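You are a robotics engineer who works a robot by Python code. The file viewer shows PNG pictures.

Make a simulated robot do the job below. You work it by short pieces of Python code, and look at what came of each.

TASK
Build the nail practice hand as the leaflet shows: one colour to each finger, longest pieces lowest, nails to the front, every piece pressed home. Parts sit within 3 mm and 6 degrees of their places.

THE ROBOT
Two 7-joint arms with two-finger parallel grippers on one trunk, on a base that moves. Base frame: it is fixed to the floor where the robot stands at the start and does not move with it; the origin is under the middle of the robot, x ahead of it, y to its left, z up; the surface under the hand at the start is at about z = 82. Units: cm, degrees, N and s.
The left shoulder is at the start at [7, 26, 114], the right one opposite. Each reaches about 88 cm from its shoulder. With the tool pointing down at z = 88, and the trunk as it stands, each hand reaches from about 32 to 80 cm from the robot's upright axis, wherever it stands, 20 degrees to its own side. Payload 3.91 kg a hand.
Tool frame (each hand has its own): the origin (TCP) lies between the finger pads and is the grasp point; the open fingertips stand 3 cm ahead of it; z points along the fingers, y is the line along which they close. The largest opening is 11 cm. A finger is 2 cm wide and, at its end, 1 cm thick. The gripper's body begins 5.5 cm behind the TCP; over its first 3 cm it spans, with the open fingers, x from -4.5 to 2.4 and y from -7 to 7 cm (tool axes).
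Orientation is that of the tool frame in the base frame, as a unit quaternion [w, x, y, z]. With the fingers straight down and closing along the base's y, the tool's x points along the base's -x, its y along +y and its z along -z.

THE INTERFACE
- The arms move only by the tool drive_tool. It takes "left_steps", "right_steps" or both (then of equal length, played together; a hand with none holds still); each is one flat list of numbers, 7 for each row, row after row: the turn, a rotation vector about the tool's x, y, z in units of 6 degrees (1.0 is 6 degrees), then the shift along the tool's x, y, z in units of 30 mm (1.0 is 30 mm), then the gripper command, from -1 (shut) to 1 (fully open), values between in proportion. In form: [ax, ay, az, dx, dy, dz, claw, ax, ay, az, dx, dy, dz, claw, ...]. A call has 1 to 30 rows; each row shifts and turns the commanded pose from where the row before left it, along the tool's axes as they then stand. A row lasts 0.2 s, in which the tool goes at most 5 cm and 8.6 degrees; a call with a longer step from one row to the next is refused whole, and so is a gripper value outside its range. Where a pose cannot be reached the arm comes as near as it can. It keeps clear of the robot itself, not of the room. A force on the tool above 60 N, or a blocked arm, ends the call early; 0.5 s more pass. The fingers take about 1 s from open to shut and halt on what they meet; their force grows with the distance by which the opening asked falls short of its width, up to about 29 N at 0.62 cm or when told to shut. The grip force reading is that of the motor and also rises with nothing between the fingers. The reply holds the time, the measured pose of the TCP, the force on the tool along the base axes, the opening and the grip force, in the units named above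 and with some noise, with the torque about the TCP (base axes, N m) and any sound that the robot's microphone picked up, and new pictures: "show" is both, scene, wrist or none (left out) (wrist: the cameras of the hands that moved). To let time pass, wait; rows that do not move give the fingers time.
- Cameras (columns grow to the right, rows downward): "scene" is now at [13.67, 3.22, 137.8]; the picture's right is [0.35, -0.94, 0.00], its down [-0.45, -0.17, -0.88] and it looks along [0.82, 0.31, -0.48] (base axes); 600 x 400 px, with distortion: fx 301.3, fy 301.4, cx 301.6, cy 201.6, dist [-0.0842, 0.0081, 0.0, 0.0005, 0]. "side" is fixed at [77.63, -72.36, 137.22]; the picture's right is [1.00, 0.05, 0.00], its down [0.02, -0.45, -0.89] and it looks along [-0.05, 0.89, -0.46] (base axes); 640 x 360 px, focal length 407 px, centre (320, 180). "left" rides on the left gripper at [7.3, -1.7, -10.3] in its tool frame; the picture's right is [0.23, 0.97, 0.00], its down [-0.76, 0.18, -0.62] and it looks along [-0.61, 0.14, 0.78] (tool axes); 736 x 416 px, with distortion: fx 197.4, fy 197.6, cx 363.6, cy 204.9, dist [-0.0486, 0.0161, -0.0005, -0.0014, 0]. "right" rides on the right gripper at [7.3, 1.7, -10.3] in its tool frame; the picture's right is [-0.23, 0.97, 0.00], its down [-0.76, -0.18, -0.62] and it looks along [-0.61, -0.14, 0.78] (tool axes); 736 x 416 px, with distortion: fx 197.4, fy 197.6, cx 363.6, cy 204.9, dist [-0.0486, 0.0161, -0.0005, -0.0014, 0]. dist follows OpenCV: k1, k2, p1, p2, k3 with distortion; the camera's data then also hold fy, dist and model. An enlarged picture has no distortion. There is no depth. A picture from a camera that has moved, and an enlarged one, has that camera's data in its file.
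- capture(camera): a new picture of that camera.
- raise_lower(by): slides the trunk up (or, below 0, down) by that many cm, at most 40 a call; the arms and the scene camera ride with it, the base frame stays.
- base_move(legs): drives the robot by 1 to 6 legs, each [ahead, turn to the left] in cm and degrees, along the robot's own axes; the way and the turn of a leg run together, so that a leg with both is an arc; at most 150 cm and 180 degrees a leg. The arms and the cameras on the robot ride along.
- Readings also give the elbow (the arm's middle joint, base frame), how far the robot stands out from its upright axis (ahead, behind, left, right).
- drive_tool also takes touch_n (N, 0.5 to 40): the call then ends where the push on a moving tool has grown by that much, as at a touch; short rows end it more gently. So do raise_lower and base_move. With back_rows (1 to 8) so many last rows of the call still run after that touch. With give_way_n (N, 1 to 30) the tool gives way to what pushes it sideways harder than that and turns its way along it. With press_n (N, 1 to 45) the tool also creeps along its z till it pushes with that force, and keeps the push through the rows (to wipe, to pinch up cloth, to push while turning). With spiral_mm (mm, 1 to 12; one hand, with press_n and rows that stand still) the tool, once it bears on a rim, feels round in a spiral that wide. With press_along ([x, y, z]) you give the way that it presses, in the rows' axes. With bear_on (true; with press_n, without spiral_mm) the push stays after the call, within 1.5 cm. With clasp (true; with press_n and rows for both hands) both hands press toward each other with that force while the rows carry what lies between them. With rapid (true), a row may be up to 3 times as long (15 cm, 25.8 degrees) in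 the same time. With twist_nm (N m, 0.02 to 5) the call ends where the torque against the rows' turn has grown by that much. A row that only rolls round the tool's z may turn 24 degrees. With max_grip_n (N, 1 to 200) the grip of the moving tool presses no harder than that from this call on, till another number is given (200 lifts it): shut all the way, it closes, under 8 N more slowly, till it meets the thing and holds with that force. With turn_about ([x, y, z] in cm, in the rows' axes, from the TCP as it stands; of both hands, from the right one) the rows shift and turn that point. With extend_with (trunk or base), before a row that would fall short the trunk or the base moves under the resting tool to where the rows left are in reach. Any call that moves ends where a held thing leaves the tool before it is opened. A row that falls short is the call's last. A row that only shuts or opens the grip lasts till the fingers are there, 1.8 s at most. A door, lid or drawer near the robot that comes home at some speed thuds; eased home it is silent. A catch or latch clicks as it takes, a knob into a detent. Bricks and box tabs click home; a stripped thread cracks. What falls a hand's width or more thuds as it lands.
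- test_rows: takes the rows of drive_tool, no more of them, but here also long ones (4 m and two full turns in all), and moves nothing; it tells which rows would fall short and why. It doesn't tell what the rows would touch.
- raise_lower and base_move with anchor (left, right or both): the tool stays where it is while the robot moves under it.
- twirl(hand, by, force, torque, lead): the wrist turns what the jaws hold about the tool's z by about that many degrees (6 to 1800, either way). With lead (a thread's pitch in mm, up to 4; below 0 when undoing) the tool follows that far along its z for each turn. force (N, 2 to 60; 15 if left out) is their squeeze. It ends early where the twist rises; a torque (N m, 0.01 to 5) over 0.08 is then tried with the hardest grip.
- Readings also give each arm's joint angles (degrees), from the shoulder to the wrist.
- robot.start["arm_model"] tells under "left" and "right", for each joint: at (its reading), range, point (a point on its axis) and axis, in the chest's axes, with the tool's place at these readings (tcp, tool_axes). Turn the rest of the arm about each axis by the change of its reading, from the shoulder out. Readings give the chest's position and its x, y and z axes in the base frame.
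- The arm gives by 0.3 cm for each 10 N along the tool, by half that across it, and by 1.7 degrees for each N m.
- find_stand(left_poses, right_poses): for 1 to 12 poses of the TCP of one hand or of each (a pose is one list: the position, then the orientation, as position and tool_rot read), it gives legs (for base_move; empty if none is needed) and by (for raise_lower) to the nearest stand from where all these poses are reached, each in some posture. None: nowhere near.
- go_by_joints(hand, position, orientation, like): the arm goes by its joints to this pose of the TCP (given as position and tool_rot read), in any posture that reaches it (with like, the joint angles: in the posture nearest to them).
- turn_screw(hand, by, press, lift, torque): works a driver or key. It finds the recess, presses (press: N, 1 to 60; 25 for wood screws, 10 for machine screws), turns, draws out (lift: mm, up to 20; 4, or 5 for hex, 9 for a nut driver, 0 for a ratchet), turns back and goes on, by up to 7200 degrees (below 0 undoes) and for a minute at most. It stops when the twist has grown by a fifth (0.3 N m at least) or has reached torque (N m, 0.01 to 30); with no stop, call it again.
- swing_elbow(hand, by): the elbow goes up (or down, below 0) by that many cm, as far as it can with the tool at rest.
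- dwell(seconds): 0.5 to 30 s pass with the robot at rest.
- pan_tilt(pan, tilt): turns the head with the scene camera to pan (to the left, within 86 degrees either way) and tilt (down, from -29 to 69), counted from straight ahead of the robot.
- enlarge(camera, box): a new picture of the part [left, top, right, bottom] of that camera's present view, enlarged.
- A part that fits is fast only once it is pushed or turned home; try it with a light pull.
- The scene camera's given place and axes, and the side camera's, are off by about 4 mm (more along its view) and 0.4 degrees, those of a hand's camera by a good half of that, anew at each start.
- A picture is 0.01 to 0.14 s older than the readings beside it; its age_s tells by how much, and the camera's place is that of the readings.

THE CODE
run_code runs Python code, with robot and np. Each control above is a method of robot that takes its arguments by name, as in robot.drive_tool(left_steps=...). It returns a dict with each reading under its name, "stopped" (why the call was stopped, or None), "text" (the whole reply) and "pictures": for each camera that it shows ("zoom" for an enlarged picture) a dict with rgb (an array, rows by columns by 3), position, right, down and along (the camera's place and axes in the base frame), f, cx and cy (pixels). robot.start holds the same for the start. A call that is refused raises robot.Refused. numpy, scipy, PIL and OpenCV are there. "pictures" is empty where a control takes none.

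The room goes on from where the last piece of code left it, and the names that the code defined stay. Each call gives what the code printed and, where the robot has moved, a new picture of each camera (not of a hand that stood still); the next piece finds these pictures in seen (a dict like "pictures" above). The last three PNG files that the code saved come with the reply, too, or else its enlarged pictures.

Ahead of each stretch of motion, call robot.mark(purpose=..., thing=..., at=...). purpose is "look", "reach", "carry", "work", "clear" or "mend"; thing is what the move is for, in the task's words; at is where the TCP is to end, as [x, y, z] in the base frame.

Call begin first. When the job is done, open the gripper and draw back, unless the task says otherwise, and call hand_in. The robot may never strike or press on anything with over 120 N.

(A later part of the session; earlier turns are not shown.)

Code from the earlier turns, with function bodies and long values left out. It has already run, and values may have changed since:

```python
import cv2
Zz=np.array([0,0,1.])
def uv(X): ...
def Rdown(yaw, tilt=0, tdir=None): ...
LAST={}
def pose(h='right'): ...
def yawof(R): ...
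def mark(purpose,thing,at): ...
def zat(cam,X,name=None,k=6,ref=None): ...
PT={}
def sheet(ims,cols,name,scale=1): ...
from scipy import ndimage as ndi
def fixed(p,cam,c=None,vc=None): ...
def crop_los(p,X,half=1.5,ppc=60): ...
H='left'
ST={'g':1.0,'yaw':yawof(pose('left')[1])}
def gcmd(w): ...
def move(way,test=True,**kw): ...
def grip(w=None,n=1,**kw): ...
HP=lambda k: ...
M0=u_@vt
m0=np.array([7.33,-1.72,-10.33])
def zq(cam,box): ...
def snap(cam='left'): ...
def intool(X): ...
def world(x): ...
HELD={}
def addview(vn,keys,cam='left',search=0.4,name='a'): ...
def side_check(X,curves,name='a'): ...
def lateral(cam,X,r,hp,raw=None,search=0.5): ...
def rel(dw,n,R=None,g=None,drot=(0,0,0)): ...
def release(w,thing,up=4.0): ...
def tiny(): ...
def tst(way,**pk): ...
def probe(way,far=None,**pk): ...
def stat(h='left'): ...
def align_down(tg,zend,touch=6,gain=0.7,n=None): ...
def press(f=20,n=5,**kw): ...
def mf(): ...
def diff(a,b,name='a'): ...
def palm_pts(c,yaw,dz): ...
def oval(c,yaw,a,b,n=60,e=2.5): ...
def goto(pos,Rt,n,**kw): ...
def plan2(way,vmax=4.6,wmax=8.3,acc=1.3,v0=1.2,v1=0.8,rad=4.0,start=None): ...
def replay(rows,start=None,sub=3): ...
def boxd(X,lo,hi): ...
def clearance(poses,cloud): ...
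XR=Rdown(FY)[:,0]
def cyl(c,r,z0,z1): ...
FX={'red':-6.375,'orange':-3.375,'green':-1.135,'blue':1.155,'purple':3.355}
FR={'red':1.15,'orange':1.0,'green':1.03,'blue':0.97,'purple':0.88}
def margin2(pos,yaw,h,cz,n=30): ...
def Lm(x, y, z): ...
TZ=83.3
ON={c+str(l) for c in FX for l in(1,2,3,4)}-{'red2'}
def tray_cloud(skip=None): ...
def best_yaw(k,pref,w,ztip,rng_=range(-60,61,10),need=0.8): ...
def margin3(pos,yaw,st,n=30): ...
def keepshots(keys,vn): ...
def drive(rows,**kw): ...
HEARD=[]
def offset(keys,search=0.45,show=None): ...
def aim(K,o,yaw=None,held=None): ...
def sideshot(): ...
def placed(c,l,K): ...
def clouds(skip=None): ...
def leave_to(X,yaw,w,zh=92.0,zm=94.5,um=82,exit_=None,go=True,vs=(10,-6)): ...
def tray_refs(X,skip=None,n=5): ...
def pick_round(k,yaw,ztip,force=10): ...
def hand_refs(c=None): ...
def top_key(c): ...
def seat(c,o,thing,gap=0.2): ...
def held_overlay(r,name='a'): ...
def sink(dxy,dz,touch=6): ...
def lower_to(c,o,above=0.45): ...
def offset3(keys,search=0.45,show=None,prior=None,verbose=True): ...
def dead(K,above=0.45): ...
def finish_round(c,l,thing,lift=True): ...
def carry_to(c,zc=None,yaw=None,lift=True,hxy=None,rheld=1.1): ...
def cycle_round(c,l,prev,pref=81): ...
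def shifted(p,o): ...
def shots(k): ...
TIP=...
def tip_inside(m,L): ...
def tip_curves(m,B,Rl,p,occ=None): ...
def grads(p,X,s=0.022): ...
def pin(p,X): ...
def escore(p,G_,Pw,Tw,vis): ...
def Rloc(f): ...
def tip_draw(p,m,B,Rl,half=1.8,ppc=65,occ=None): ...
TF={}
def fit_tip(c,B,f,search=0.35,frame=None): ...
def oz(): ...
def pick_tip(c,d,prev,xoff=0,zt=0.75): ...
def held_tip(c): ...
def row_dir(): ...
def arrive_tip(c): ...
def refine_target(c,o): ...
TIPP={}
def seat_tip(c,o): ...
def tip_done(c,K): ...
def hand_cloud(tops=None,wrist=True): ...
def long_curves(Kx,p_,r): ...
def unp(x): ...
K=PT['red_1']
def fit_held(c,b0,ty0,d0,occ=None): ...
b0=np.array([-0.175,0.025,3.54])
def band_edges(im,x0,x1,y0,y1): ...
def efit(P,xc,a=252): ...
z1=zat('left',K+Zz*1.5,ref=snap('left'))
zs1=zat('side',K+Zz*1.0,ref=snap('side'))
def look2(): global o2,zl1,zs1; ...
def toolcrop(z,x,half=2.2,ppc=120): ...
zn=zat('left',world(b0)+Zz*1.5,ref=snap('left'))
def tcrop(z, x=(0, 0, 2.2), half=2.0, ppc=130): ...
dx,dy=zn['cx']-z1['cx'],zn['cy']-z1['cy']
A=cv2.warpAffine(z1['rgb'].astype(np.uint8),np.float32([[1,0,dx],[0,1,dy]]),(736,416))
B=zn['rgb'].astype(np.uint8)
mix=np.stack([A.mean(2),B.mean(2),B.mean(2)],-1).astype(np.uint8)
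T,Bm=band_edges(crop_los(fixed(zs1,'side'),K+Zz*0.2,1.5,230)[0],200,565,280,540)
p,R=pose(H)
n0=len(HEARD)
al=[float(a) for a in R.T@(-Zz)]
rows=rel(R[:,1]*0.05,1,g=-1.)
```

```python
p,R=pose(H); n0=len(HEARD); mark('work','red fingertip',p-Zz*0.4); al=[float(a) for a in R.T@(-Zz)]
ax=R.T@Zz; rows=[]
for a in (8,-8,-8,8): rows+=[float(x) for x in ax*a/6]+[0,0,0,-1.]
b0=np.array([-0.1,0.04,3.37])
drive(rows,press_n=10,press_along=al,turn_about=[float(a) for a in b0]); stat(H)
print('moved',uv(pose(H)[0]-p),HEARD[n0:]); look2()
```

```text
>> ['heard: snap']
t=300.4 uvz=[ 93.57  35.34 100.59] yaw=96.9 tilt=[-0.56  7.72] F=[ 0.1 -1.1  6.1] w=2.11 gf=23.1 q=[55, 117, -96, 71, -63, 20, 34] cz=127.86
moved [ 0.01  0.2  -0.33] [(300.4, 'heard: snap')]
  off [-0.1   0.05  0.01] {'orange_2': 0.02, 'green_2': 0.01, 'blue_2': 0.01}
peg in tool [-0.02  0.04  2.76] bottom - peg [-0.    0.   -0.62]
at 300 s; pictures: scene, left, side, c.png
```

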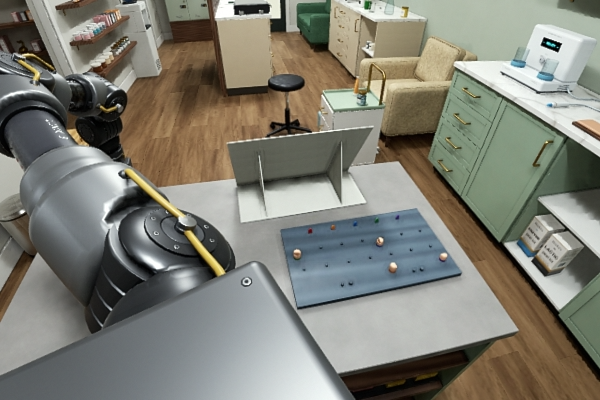

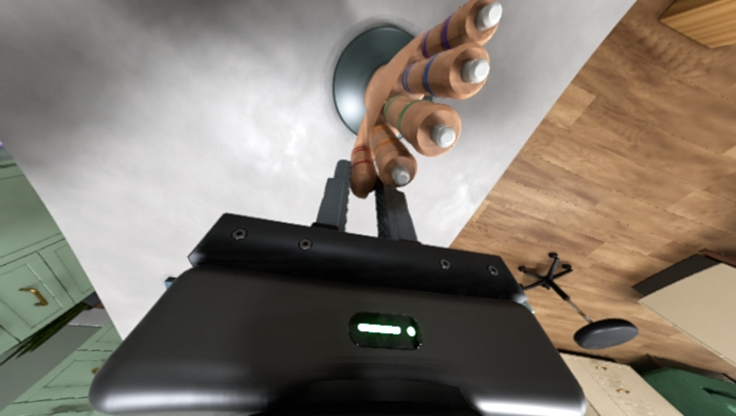

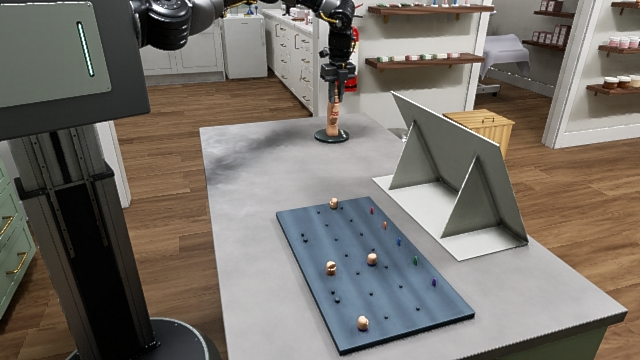

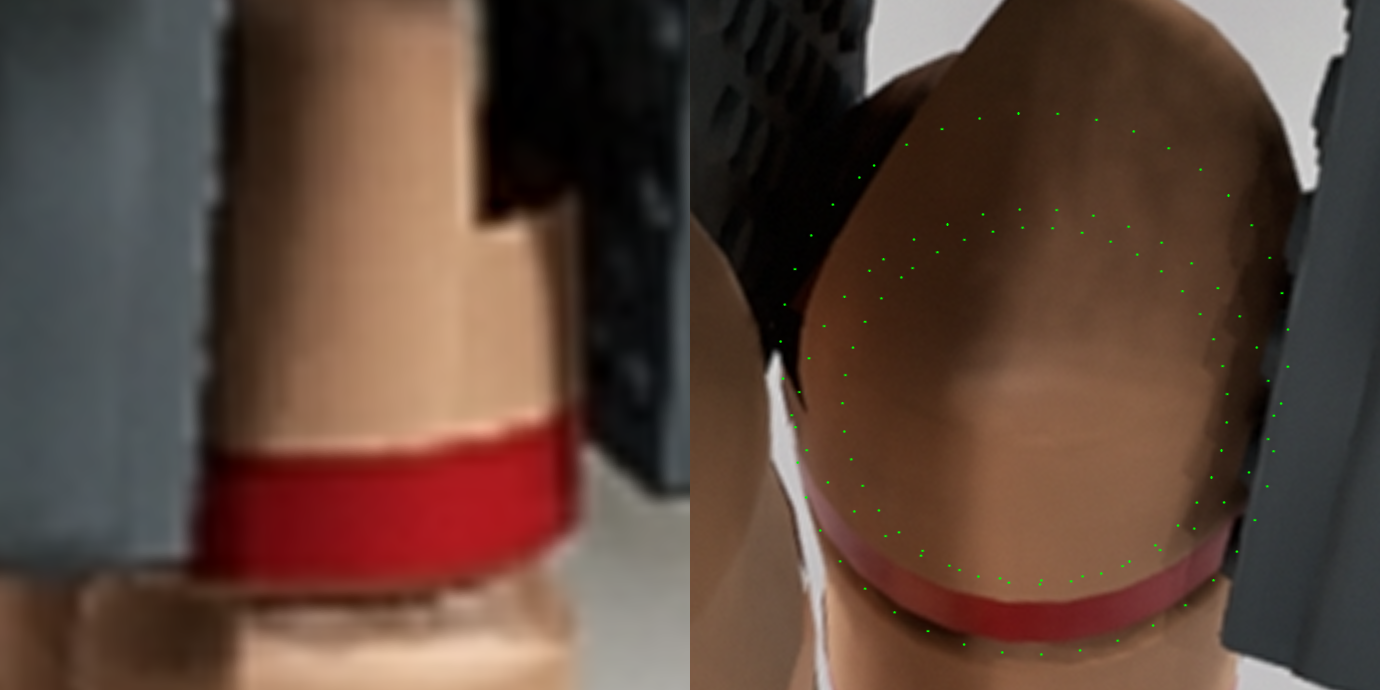

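```python
print(LAST['text'][:900] if 'text' in LAST else LAST.keys())
p,R=pose(H); mark('clear','red fingertip',p+Zz*4)
drive(rel(Zz*0.1,1,g=gcmd(4.2))); stat(H); tip_done('red',K)
o2=offset3([top_key(a) for a in list(FX)[1:]]); print(row_dir())
B,f,s,im=fit_tip('red',TIPP['red']+o2,-9.1,0.15); print(uv(B-TIPP['red']-o2),f,s)
zs1=zat('side',K+Zz*1.0,ref=snap('side')); sheet([im,crop_los(fixed(zs1,'side'),K+Zz*0.7,2.0,150)[0]],2,'c')
```

```text
clock: 300.4
left_position: [75.61, 65.48, 100.59]
left_tool_rot: [-0.056, 0.521, 0.851, 0.038]
left_ft_force: [0.5, -1.0, 6.1]
left_wrist_torque: [-0.01, -0.01, -0.02]
left_gripper_width: 2.11
left_gripper_force: 23.1
left_joint angles: [55.1, 116.9, -95.5, 70.8, -63.1, 19.5, 34.0]
left_elbow: [56.13, 54.93, 135.88]
right_position: [20.58, -37.62, 118.91]
right_tool_rot: [0.003, -0.024, 1.0, -0.002]
right_ft_force: [-0.1, -0.8, 0.0]
right_wrist_torque: [0.0, -0.01, -0.01]
right_gripper_width: 11.01
right_gripper_force: 0.0
right_joint angles: [139.2, 39.8, -119.2, 131.2, -69.2, 30.0, 126.6]
right_elbow: [-3.23, -42.74, 150.38]
left joints allow a turn about the tool's z of: [280.0, -150.0]
trunk travel left (down, up): [-78.9, 15.1]
robot x, y, heading: [14.06, 10.46, -48.0]
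stands out: [46.3, 28.4, 88.7, 56.0]
chest position: [13.66, 10.11, 127.86]
chest axes: [[0.6674, -0.7447, -0.000
t=301.3 uvz=[ 93.59  35.34 100.27] yaw=96.9 tilt=[-0.65  7.65] F=[-0.  -0.3 -0.8] w=4.23 gf=0.1 q=[55, 117, -96, 71, -63, 19, 34] cz=127.88
  off [-0.11  0.04 -0.07] {'orange_2': 0.01, 'green_2': 0.0, 'blue_2': 0.01}
(np.float64(-0.20051845914451172), 3)
[-0.05  0.04 -0.  ] -4.636011002282437 0.41868432241908354
at 301 s; pictures: scene, left, side, c.png
```

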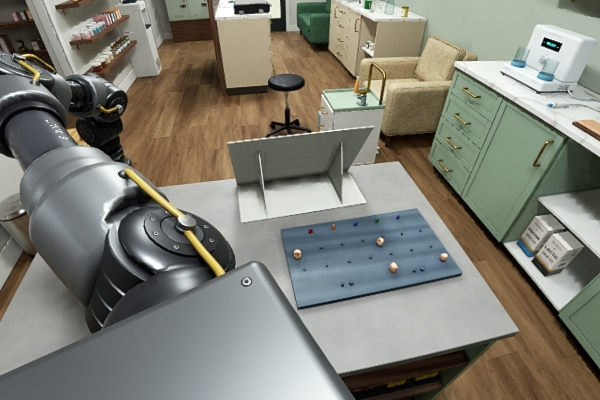

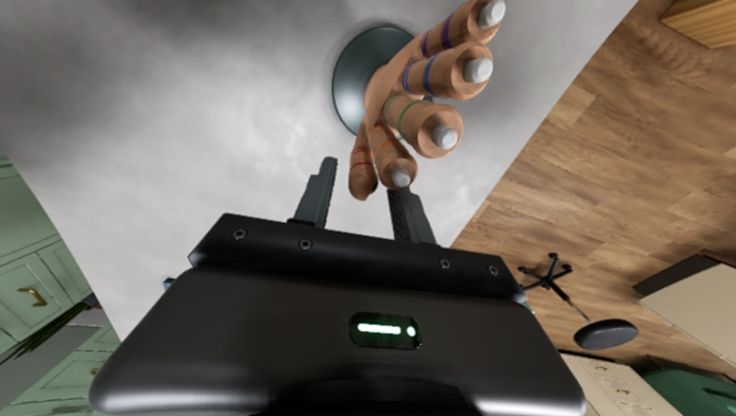

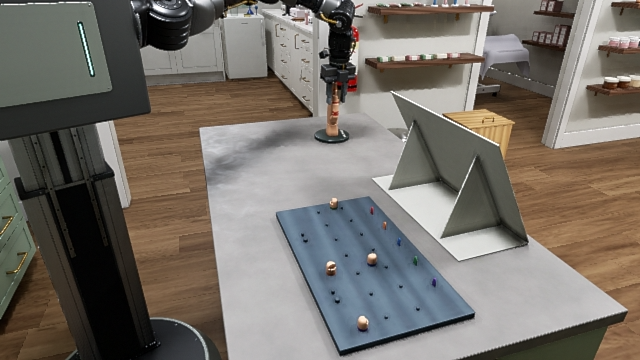

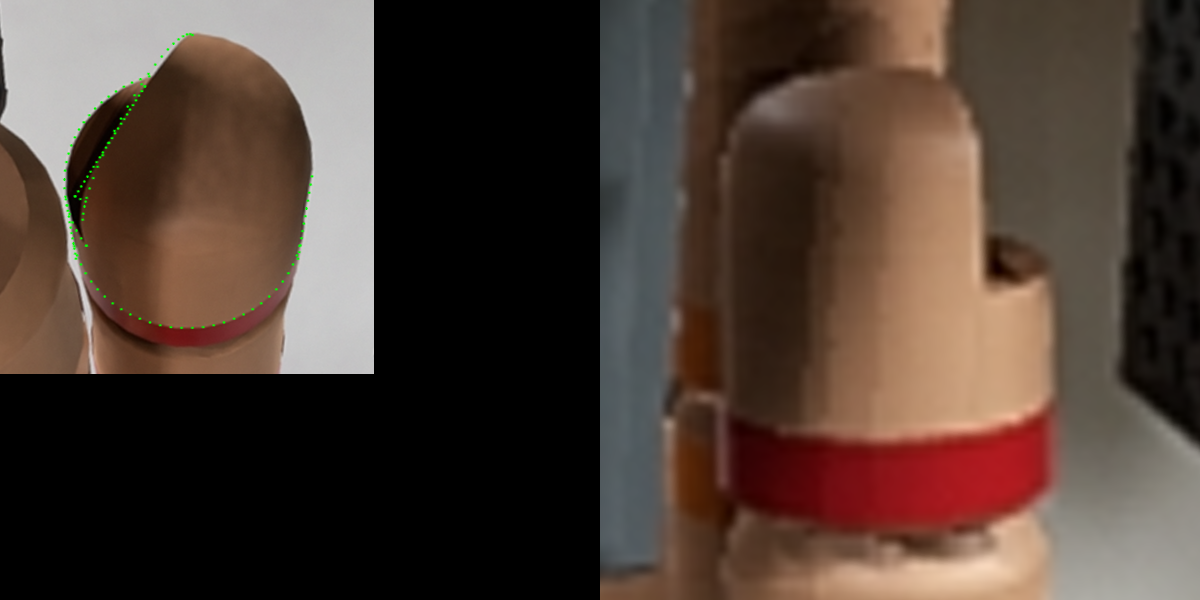

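```python
def sidecrop(X,half=1.6,ppc=200,n=3):
    return np.mean([crop_los(fixed(zat('side',X,ref=snap('side')),'side'),X,half,ppc)[0].astype(float) for _ in range(n)],0)
A=sidecrop(TIPP['red']+Zz*1.4)
def prof(A,z,half=1.6,ppc=200,w=12):
    y=int(half*ppc-(z-1.4)*ppc*0.96); return A[y-w:y+w].mean(0)
for z in (0.2,0.9,1.75,2.0):
    P_=prof(A,z); g=np.linalg.norm(ndi.gaussian_filter1d(P_,3,axis=0,order=1),axis=1)
    pk=[i for i in range(1,len(g)-1) if g[i]>g[i-1] and g[i]>=g[i+1] and g[i]>1.2]; print(z,[(round((i-319.5)/200,3),round(g[i],1)) for i in pk])
sheet([A.astype(np.uint8)],1,'c')
```

```text
0.2 [(-1.573, np.float64(2.4)), (-1.498, np.float64(5.9)), (-1.222, np.float64(5.6)), (-1.143, np.float64(5.7)), (0.993, np.float64(4.2)), (1.058, np.float64(2.5))]
0.9 [(-1.492, np.float64(4.5)), (-1.188, np.float64(2.5)), (-1.107, np.float64(2.6)), (-0.627, np.float64(2.4)), (-0.472, np.float64(2.6)), (-0.133, np.float64(1.9)), (1.012, np.float64(7.0)), (1.097, np.float64(1.3)), (1.462, np.float64(7.1))]
1.75 [(-1.468, np.float64(4.3)), (-1.202, np.float64(1.4)), (-1.123, np.float64(2.5)), (-0.573, np.float64(2.0)), (-0.427, np.float64(2.0)), (-0.092, np.float64(2.3)), (0.472, np.float64(3.5)), (0.557, np.float64(14.5)), (0.672, np.float64(3.3)), (0.757, np.float64(1.5)), (0.797, np.float64(1.6)), (0.858, np.float64(1.3)), (1.528, np.float64(8.1))]
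2.0 [(-1.423, np.float64(5.3)), (-1.198, np.float64(2.7)), (-1.123, np.float64(2.5)), (-0.557, np.float64(2.1)), (-0.443, np.float64(2.1)), (-0.083, np.float64(2.3)), (0.468, np.float64(2.3)), (0.547, np.float64(9.3)), (1.448, np.float64(2.0)), (1.522, np.float64(8.8))]
at 301 s; pictures: c.png
```

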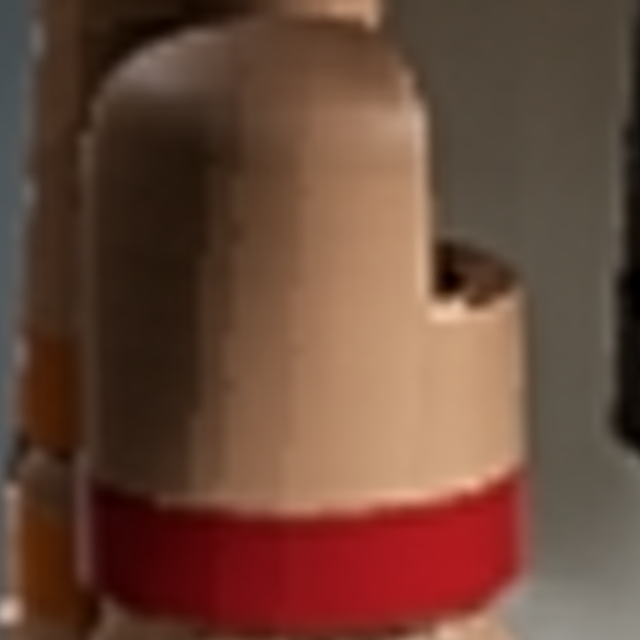

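```python
ST['yaw']=yawof(pose(H)[1]); TFS={'red':-8.6}
def go_tip(c,d,xoff=0,zt=0.75):
    k=c+'3'; thing=f'{c} fingertip'; y=(TF[c]+90+d+180)%360-180; w=2*FR[c]+1.2
    mark('reach',thing,np.r_[PT[k][:2],TZ+zt+3]); leave_to(PT[k]+Rdown(y)[:,0]*xoff,y,w,zh=90.6); return y
def take_tip(c,d,y,xoff=0,zt=0.75):
    k=c+'3'; z=oz(); B,f,s,im1=fit_tip(c,np.r_[PT[k][:2],TZ+z],TF[c],0.5); print('tip',uv(B-PT[k])[:2],round(f-TF[c],1),round(s,2),'oz',z); assert s>0.25 and abs(f-TF[c])<8
    y+=f-TF[c]; move([(np.r_[(B+Rdown(y)[:,0]*xoff)[:2],TZ+z+zt+3],y,None)],v1=0.6); grip(max_grip_n=20); ON.discard(k)
    HELD['zb']=zt+3; HELD['len']=TIP[c]['zt']; HELD['top']=np.array([-xoff,0,0.]); HELD['d']=d
    im2=held_tip(c); sheet([im1,im2],2,'a')
y=go_tip('orange',5); take_tip('orange',5,y)
```

```text
clear [0.53 2.53 4.62]
19 rows; err [-0.19 -0.15 -0.03] t=305.6 uvz=[ 68.7  -33.65  90.57] yaw=15.0 tilt=[0.01 0.23] F=[-0.4 -1.6  0.1] w=3.1 gf=0.0 q=[86, 40, -106, 85, -71, -2, 39] cz=128.03
tip [-0.02 -0.18] 0.3 0.47 oz 0.09266879090509406
3 rows; err [ 0.04  0.08 -0.01] t=306.8 uvz=[ 68.91 -33.6   87.13] yaw=15.4 tilt=[-0.11  0.12] F=[-0.2 -0.7  0.9] w=3.1 gf=0.0 q=[82, 39, -106, 82, -68, -3, 37] cz=128.03
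t=307.9 uvz=[ 69.03 -33.38  87.16] yaw=15.4 tilt=[-0.22  0.12] F=[ 0.2 -0.2  0.7] w=1.86 gf=19.2 q=[82, 39, -106, 82, -68, -3, 36] cz=128.03
held [-0.08  0.01  3.75] delta 4.6 0.35
at 308 s; pictures: scene, left, side, a.png
```

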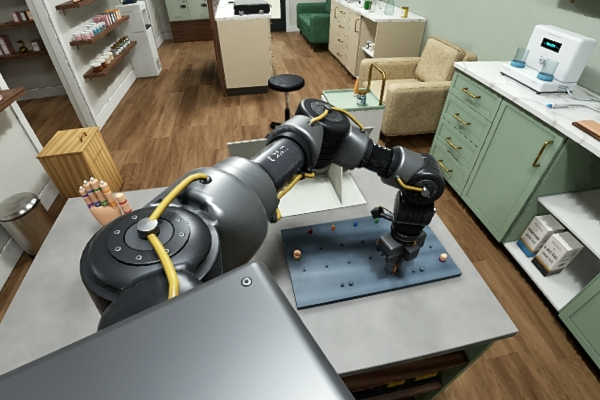

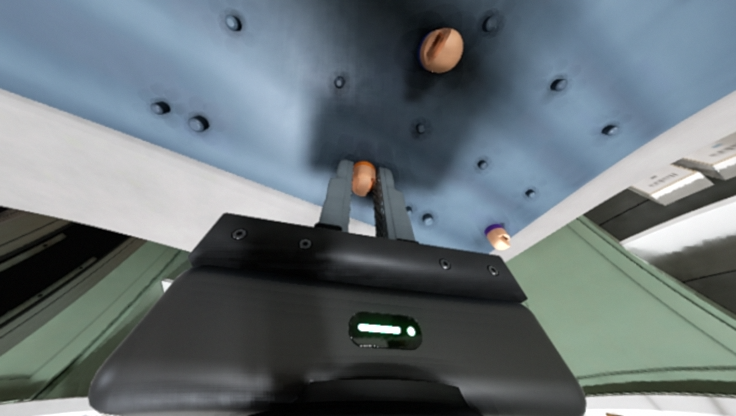

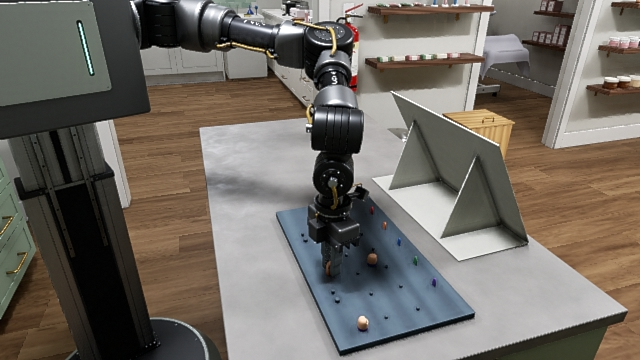

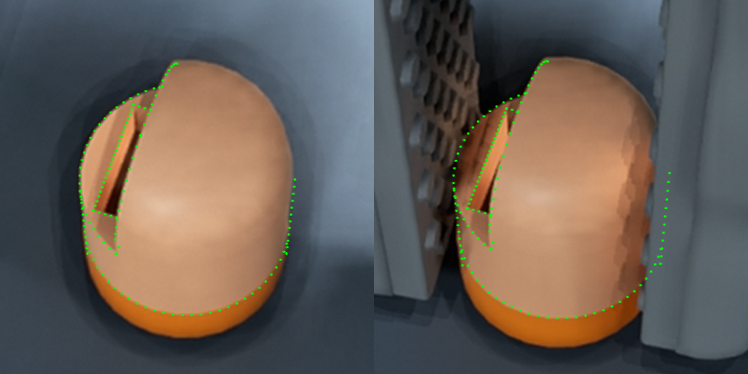

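```python
HELD['d']=4.8; o=arrive_tip('orange')
```

```text
clear [ 1.25  6.41 10.78] 2.2
21 rows; err [-0.27 -0.12 -0.4 ] t=312.4 uvz=[ 93.87  38.56 110.9 ] yaw=85.7 tilt=[0.1  0.06] F=[-0.2 -0.6 -0.6] w=1.86 gf=18.9 q=[42, 123, -87, 62, -65, 40, 12] cz=127.76
  off [-0.03 -0.02 -0.02] {'orange_2': 0.03, 'green_2': 0.02, 'blue_2': 0.02, 'purple_2': 0.01}
row turn (np.float64(0.026107977055358313), 3)
held [-0.08  0.01  3.75] delta 4.8 0.36
at 312 s; pictures: scene, left, side, a.png, b.png
```

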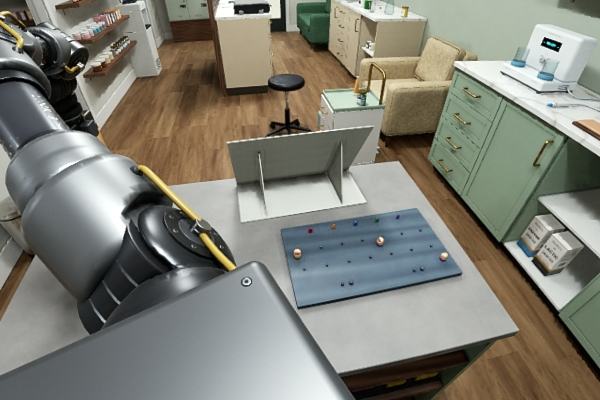

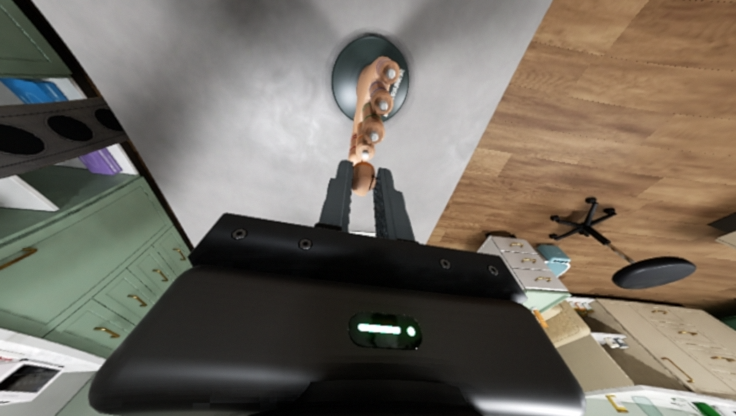

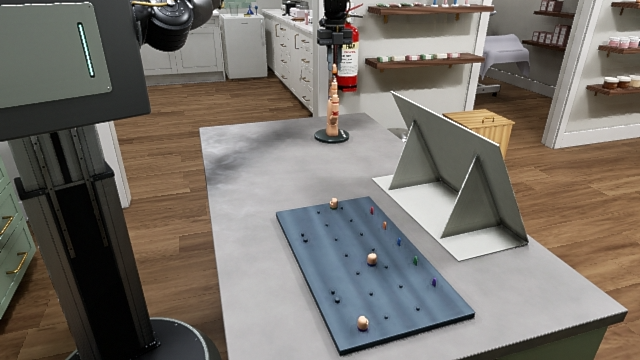

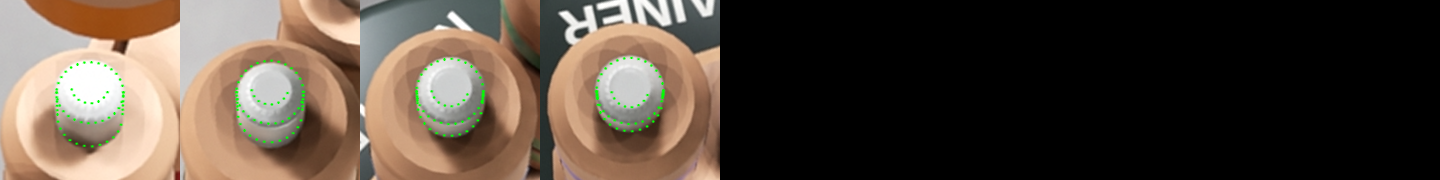

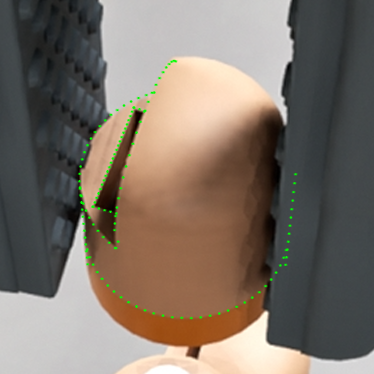

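```python
def down_tip(c,o):
    refine_target(c,o); K=PT[top_key(c)].copy(); lower_to(c,o); order=list(FX); i=order.index(c)
    o2=offset3([top_key(a) for a in order[i+1:]],prior=dead(K))
    p,R=pose(H); h=HELD['top']; zb=HELD['zb']
    d=(K+o2-(p+R@np.array([h[0],h[1],zb])))*np.array([1,1,0]); zs=K[2]+o2[2]-0.66+zb; print('to go',uv(d)[:2],'seat',round(zs,2))
    mark('work',f'{c} fingertip',np.r_[(p+d)[:2],zs]); r=sink(d,p[2]-zs-0.15); print('above seat',round(pose(H)[0][2]-zs,2)); return K,zs
n0=len(HEARD); K,zs=down_tip('orange',o); print(HEARD[n0:])
sheet([sidecrop(K+Zz*0.3,1.6,200,1).astype(np.uint8),zat('left',K+Zz*1,ref=snap('left'))],2,'c')
```

```text
lowered [0.23 0.1 ] 2.38
  off [-0.03 -0.04  0.16] {'green_2': 0.02, 'blue_2': 0.02, 'purple_2': 0.04}
to go [ 0.04 -0.12] seat 107.5
t=315.0 uvz=[ 94.05  38.75 107.83] yaw=85.8 tilt=[0.35 0.09] F=[ 0.7 -0.8  5. ] w=1.86 gf=19.0 q=[46, 122, -91, 62, -63, 37, 13] cz=127.65
above seat 0.33
[]
at 315 s; pictures: scene, left, side, c.png
```

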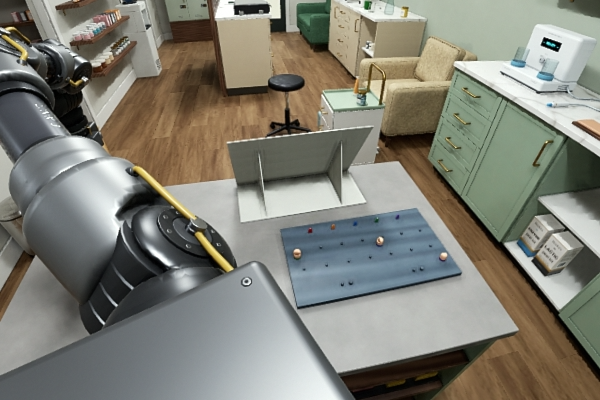

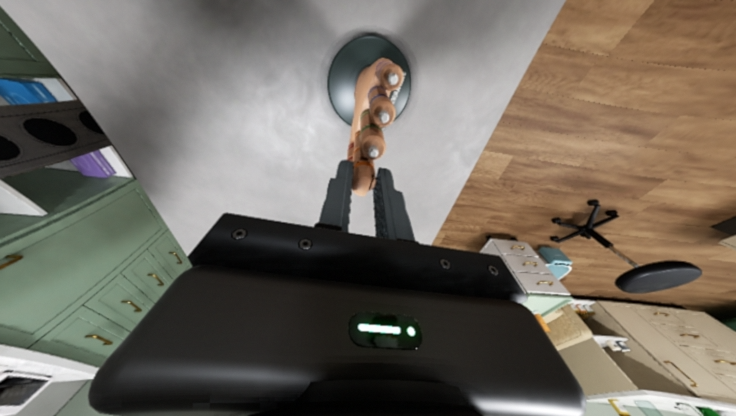

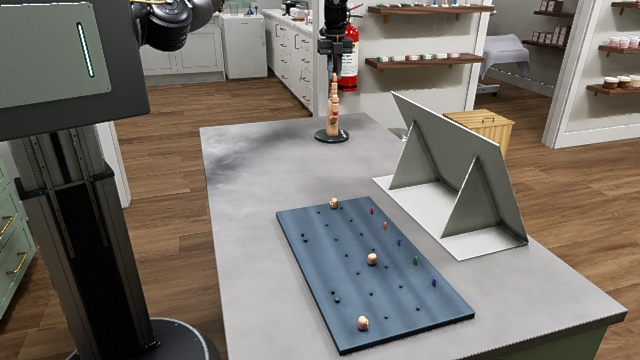

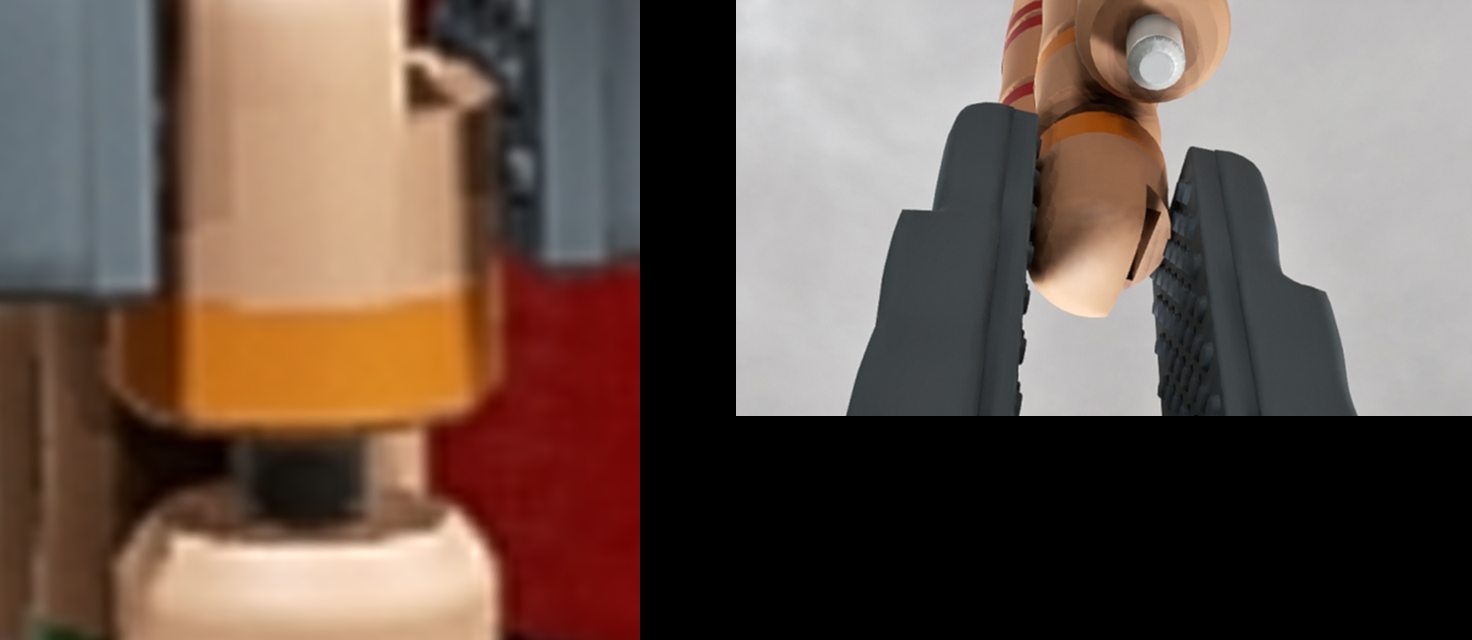

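```python
def twist_press(f=10,seq=(5,-5,-5,5)):
    p,R=pose(H); ax=R.T@Zz; rows=[]; n0=len(HEARD)
    for a in seq: rows+=[float(x) for x in ax*a/6]+[0,0,0,-1.]
    drive(rows,press_n=f,press_along=[float(a) for a in -ax],turn_about=[float(a) for a in np.r_[HELD['top'][:2],HELD['zb']]]); stat(H)
    print('moved',uv(pose(H)[0]-p),HEARD[n0:],LAST['left_wrist_torque']); return len(HEARD)>n0
ok=twist_press()
sheet([sidecrop(K+Zz*0.3,1.6,200,1).astype(np.uint8),zat('left',K+Zz*1,ref=snap('left'))],2,'c')
```

```text
t=316.2 uvz=[ 94.02  38.67 107.86] yaw=85.6 tilt=[ 0.44 -0.26] F=[-0.1 -1.1  7.9] w=1.86 gf=19.2 q=[46, 122, -92, 62, -62, 37, 13] cz=127.64
moved [-0.04 -0.07  0.03] [] [-0.02, 0.0, -0.01]
at 316 s; pictures: scene, side, c.png
```

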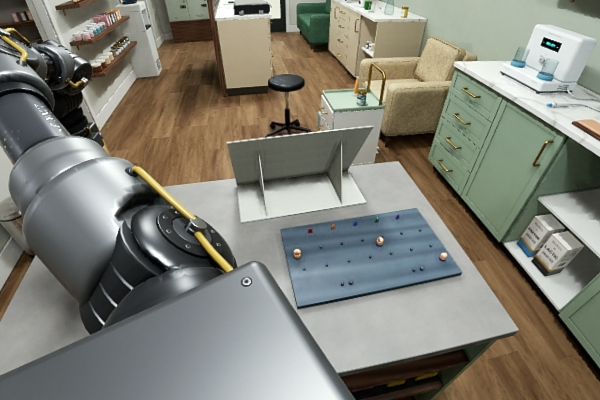

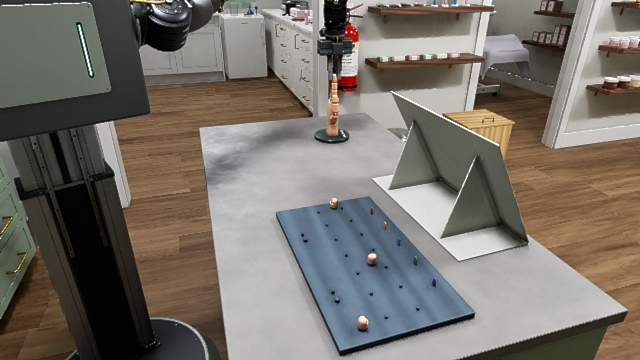

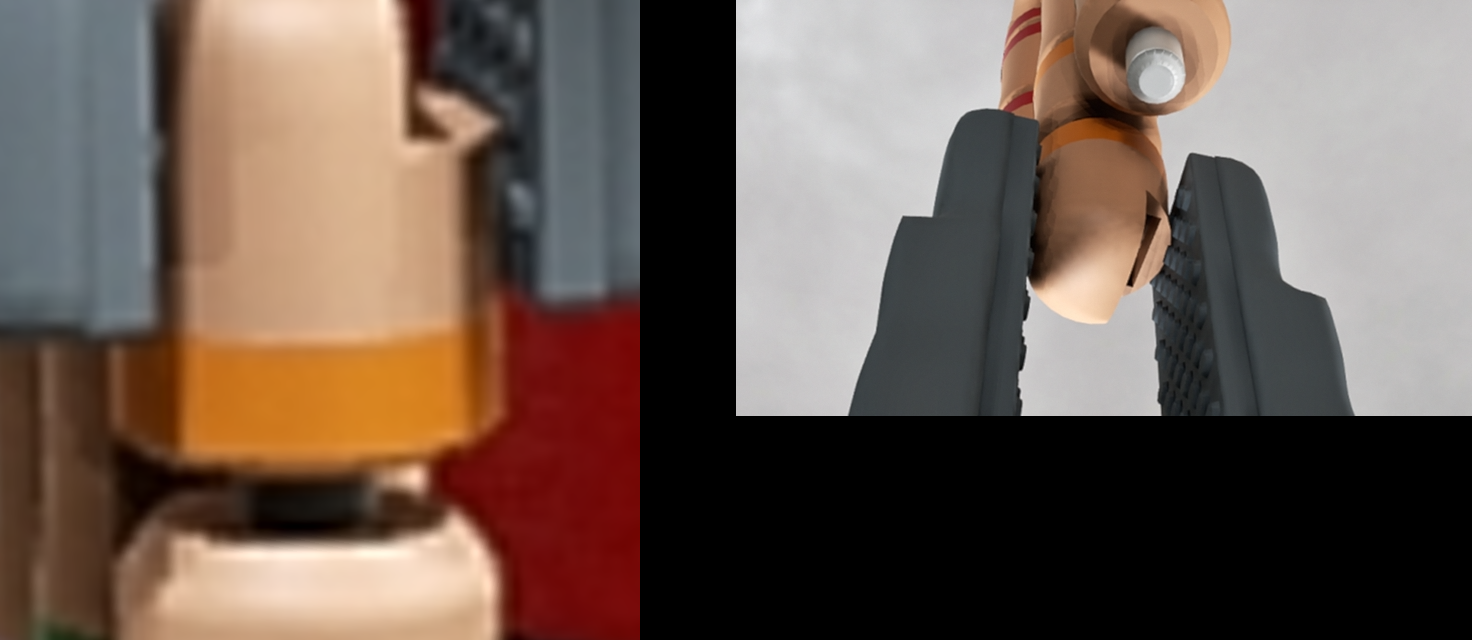

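```python
ok=twist_press(13,(4,-4,-4,4))
sheet([sidecrop(K+Zz*0.3,1.6,200,1).astype(np.uint8),zat('left',K+Zz*1,ref=snap('left'))],2,'c')
```

```text
>> ['heard: snap']
t=317.5 uvz=[ 94.15  38.72 107.5 ] yaw=85.6 tilt=[ 0.38 -0.17] F=[-0.6  0.7  7.8] w=1.86 gf=18.8 q=[47, 121, -92, 62, -62, 37, 14] cz=127.64
moved [ 0.13  0.05 -0.36] [(317.5, 'heard: snap')] [-0.01, 0.0, -0.01]
at 318 s; pictures: scene, left, side, c.png
```

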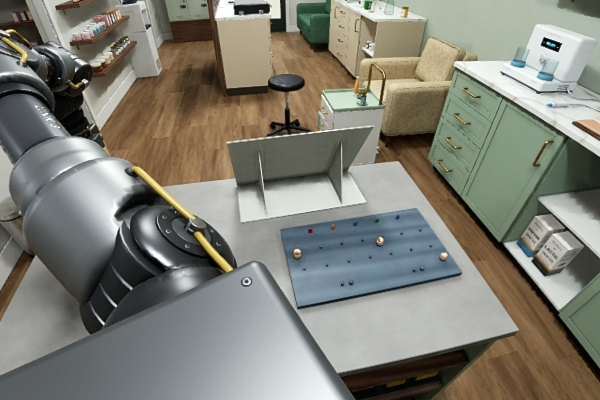

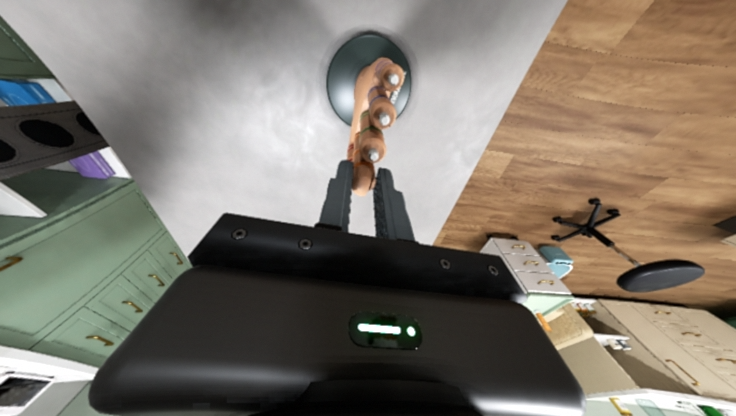

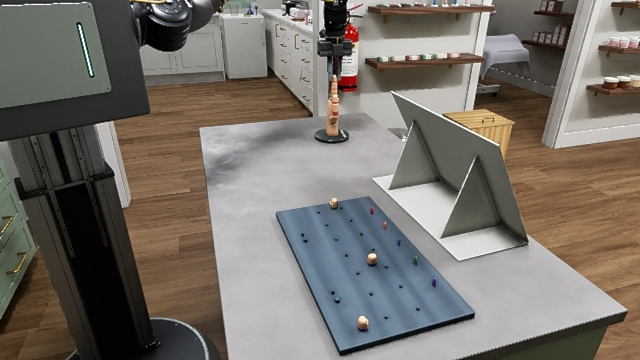

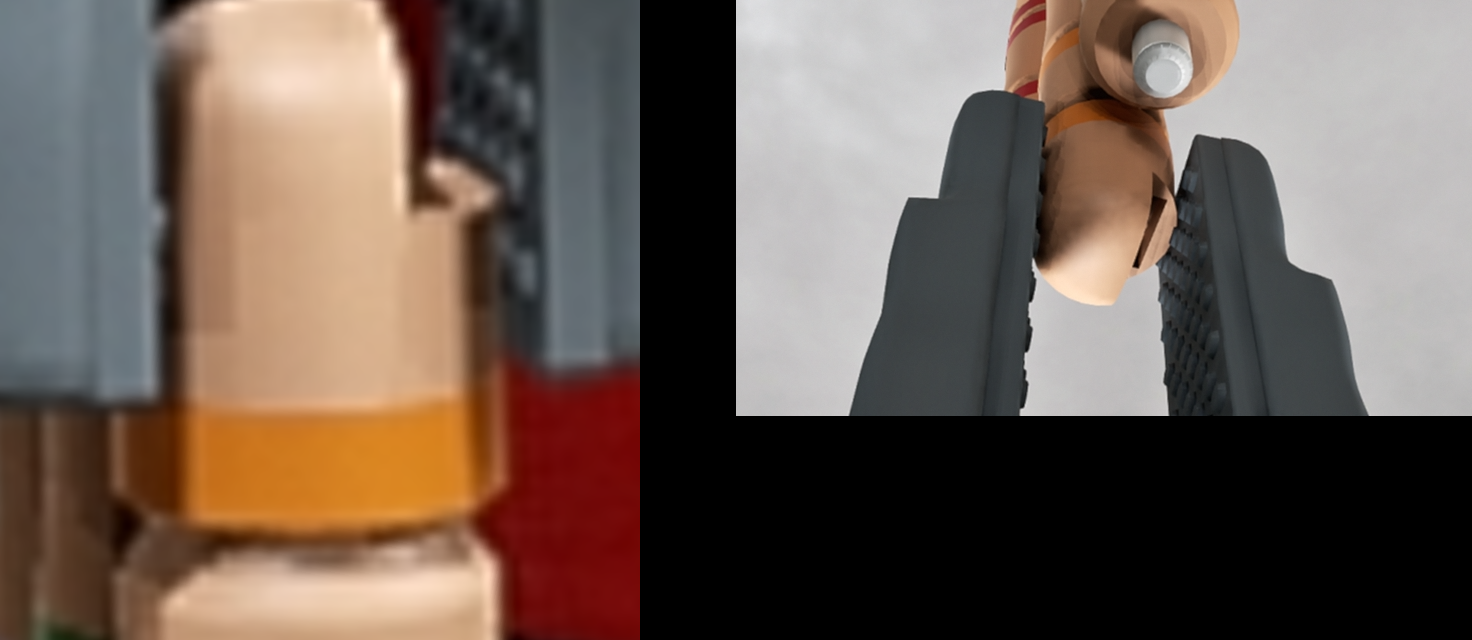

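```python
def let_go_tip(c,K):
    p,R=pose(H); mark('clear',f'{c} fingertip',p-XR*8+Zz); drive(rel(Zz*0.3,1,g=gcmd(4.2))); stat(H); tip_done(c,K); ST['yaw']=yawof(pose(H)[1])
    B,f,s,im=fit_tip(c,TIPP[c]+Zz*oz(),-9.1,0.25); print(c,'seated: off',uv(B-TIPP[c])[:2],'facing',round(f,1),round(s,2)); TFS[c]=f; return im
im=let_go_tip('orange',K); sheet([im],1,'c')
assert abs(TFS['orange']+9.1)<4
y=go_tip('green',0); take_tip('green',0,y)
```

```text
t=318.4 uvz=[ 94.23  38.78 107.36] yaw=85.6 tilt=[ 0.38 -0.17] F=[-1.1 -0.3  0.2] w=4.24 gf=0.0 q=[47, 121, -92, 62, -62, 37, 14] cz=127.68
orange seated: off [0.03 0.01] facing -10.2 0.4
clear [1.09 6.67 5.38]
26 rows; err [-0.08 -0.07  0.15] t=324.0 uvz=[77.64 -9.47 90.75] yaw=-105.3 tilt=[-0.46  0.15] F=[ 0.5  0.1 -0.6] w=3.22 gf=0.1 q=[46, 78, -60, 111, -82, -12, -97] cz=127.49
tip [-0.08  0.01] 0.7 0.46 oz 0.02618302716657439
3 rows; err [ 0.17 -0.06 -0.1 ] t=325.0 uvz=[77.81 -9.45 86.98] yaw=-104.7 tilt=[-0.05  0.1 ] F=[-0.2 -1.1 -0.5] w=3.22 gf=0.0 q=[42, 76, -61, 107, -76, -15, -100] cz=127.5
t=326.0 uvz=[77.83 -9.43 86.94] yaw=-104.3 tilt=[-0.15 -0.21] F=[ 0.5 -0.1  0.1] w=1.89 gf=18.2 q=[42, 76, -61, 107, -75, -15, -100] cz=127.49
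held [-0.    0.04  3.75] delta 2.4 0.35
at 326 s; pictures: scene, left, side, c.png, a.png
```

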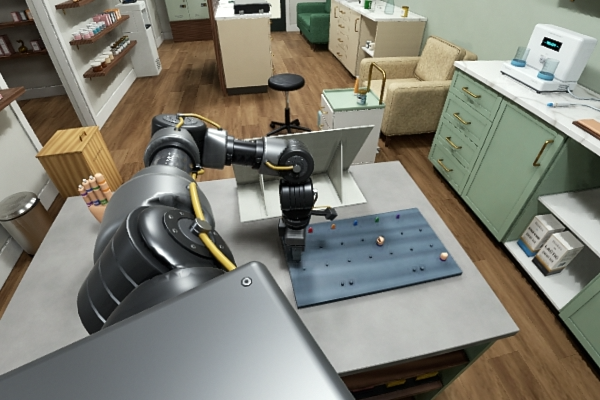

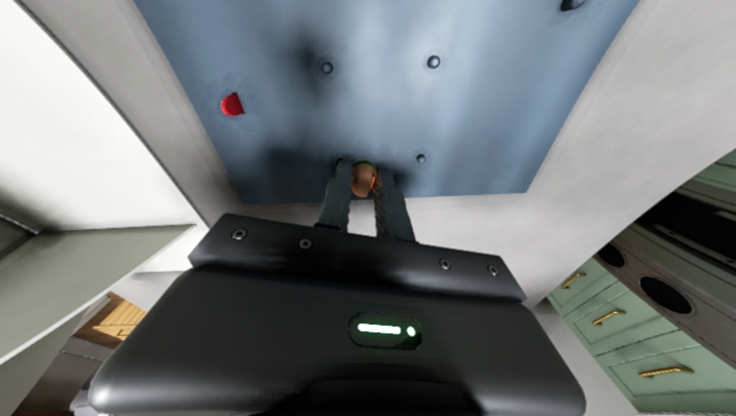

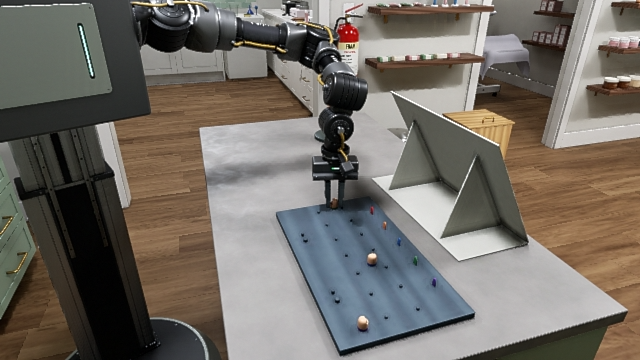

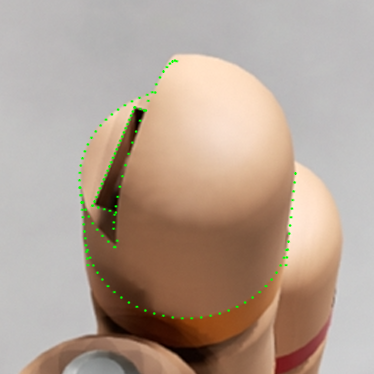

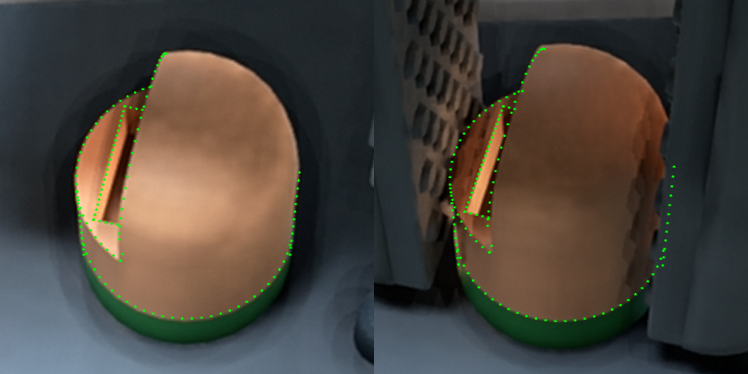

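```python
HELD['d']=1.0; o=arrive_tip('green')
```

```text
clear [0.99 7.03 4.8 ] 2.01
27 rows; err [-0.15 -0.01  0.18] t=331.9 uvz=[ 94.3   40.81 112.6 ] yaw=81.4 tilt=[0.35 0.08] F=[-0.1  0.9 -0.5] w=1.89 gf=18.1 q=[37, 122, -90, 55, -62, 47, 5] cz=127.54
  off [-0.07  0.04  0.01] {'green_2': 0.03, 'blue_2': 0.02, 'purple_2': 0.03}
row turn (np.float64(-0.624637917728475), 3)
held [0.   0.02 3.75] delta 0.8 0.4
at 332 s; pictures: scene, left, side, a.png, b.png
```

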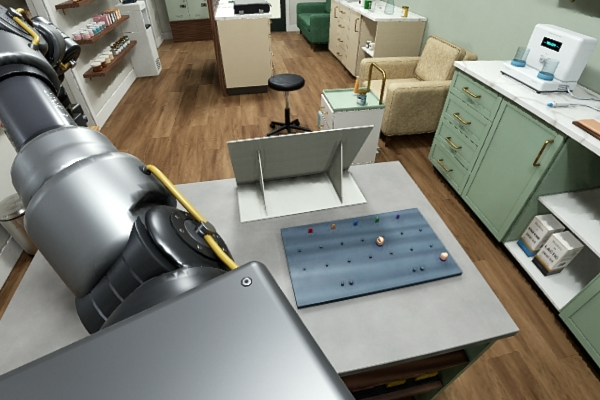

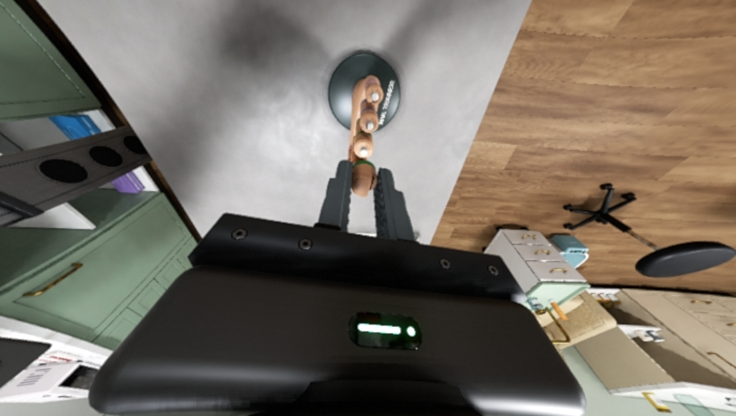

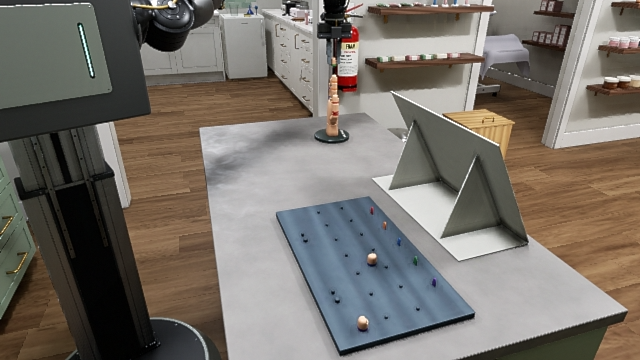

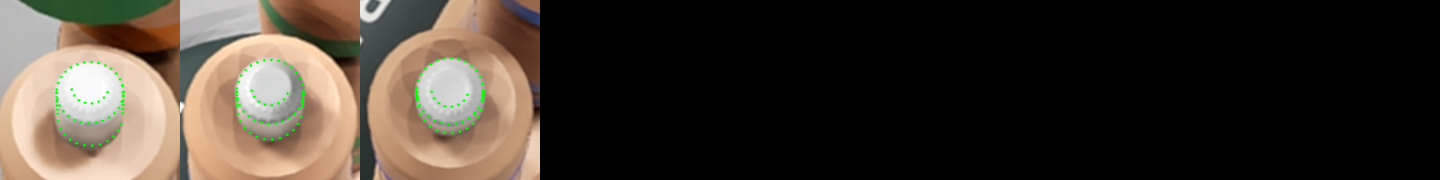

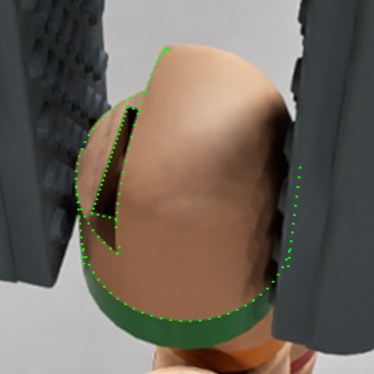

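```python
n0=len(HEARD); K,zs=down_tip('green',o); print(HEARD[n0:])
sheet([sidecrop(K+Zz*0.3,1.6,200,1).astype(np.uint8),zat('left',K+Zz*1,ref=snap('left'))],2,'c')
```

```text
target residual [-0.01 -0.02]
lowered [0.06 0.02] 2.93
  off [ 0.05  0.06 -0.02] {'blue_2': 0.02, 'purple_2': 0.01}
to go [-0.05 -0.  ] seat 108.43
t=334.5 uvz=[ 94.29  40.79 108.9 ] yaw=81.4 tilt=[0.39 0.23] F=[0.1 0.4 2.5] w=1.89 gf=18.2 q=[43, 121, -94, 57, -60, 43, 7] cz=127.54 STOP=stopped in row 3 (left hand): the force on the tool changed by as much as was asked; the commanded pose now lies on the row's line, as far along as the tool got
above seat 0.47
[]
at 335 s; pictures: scene, left, side, c.png
```

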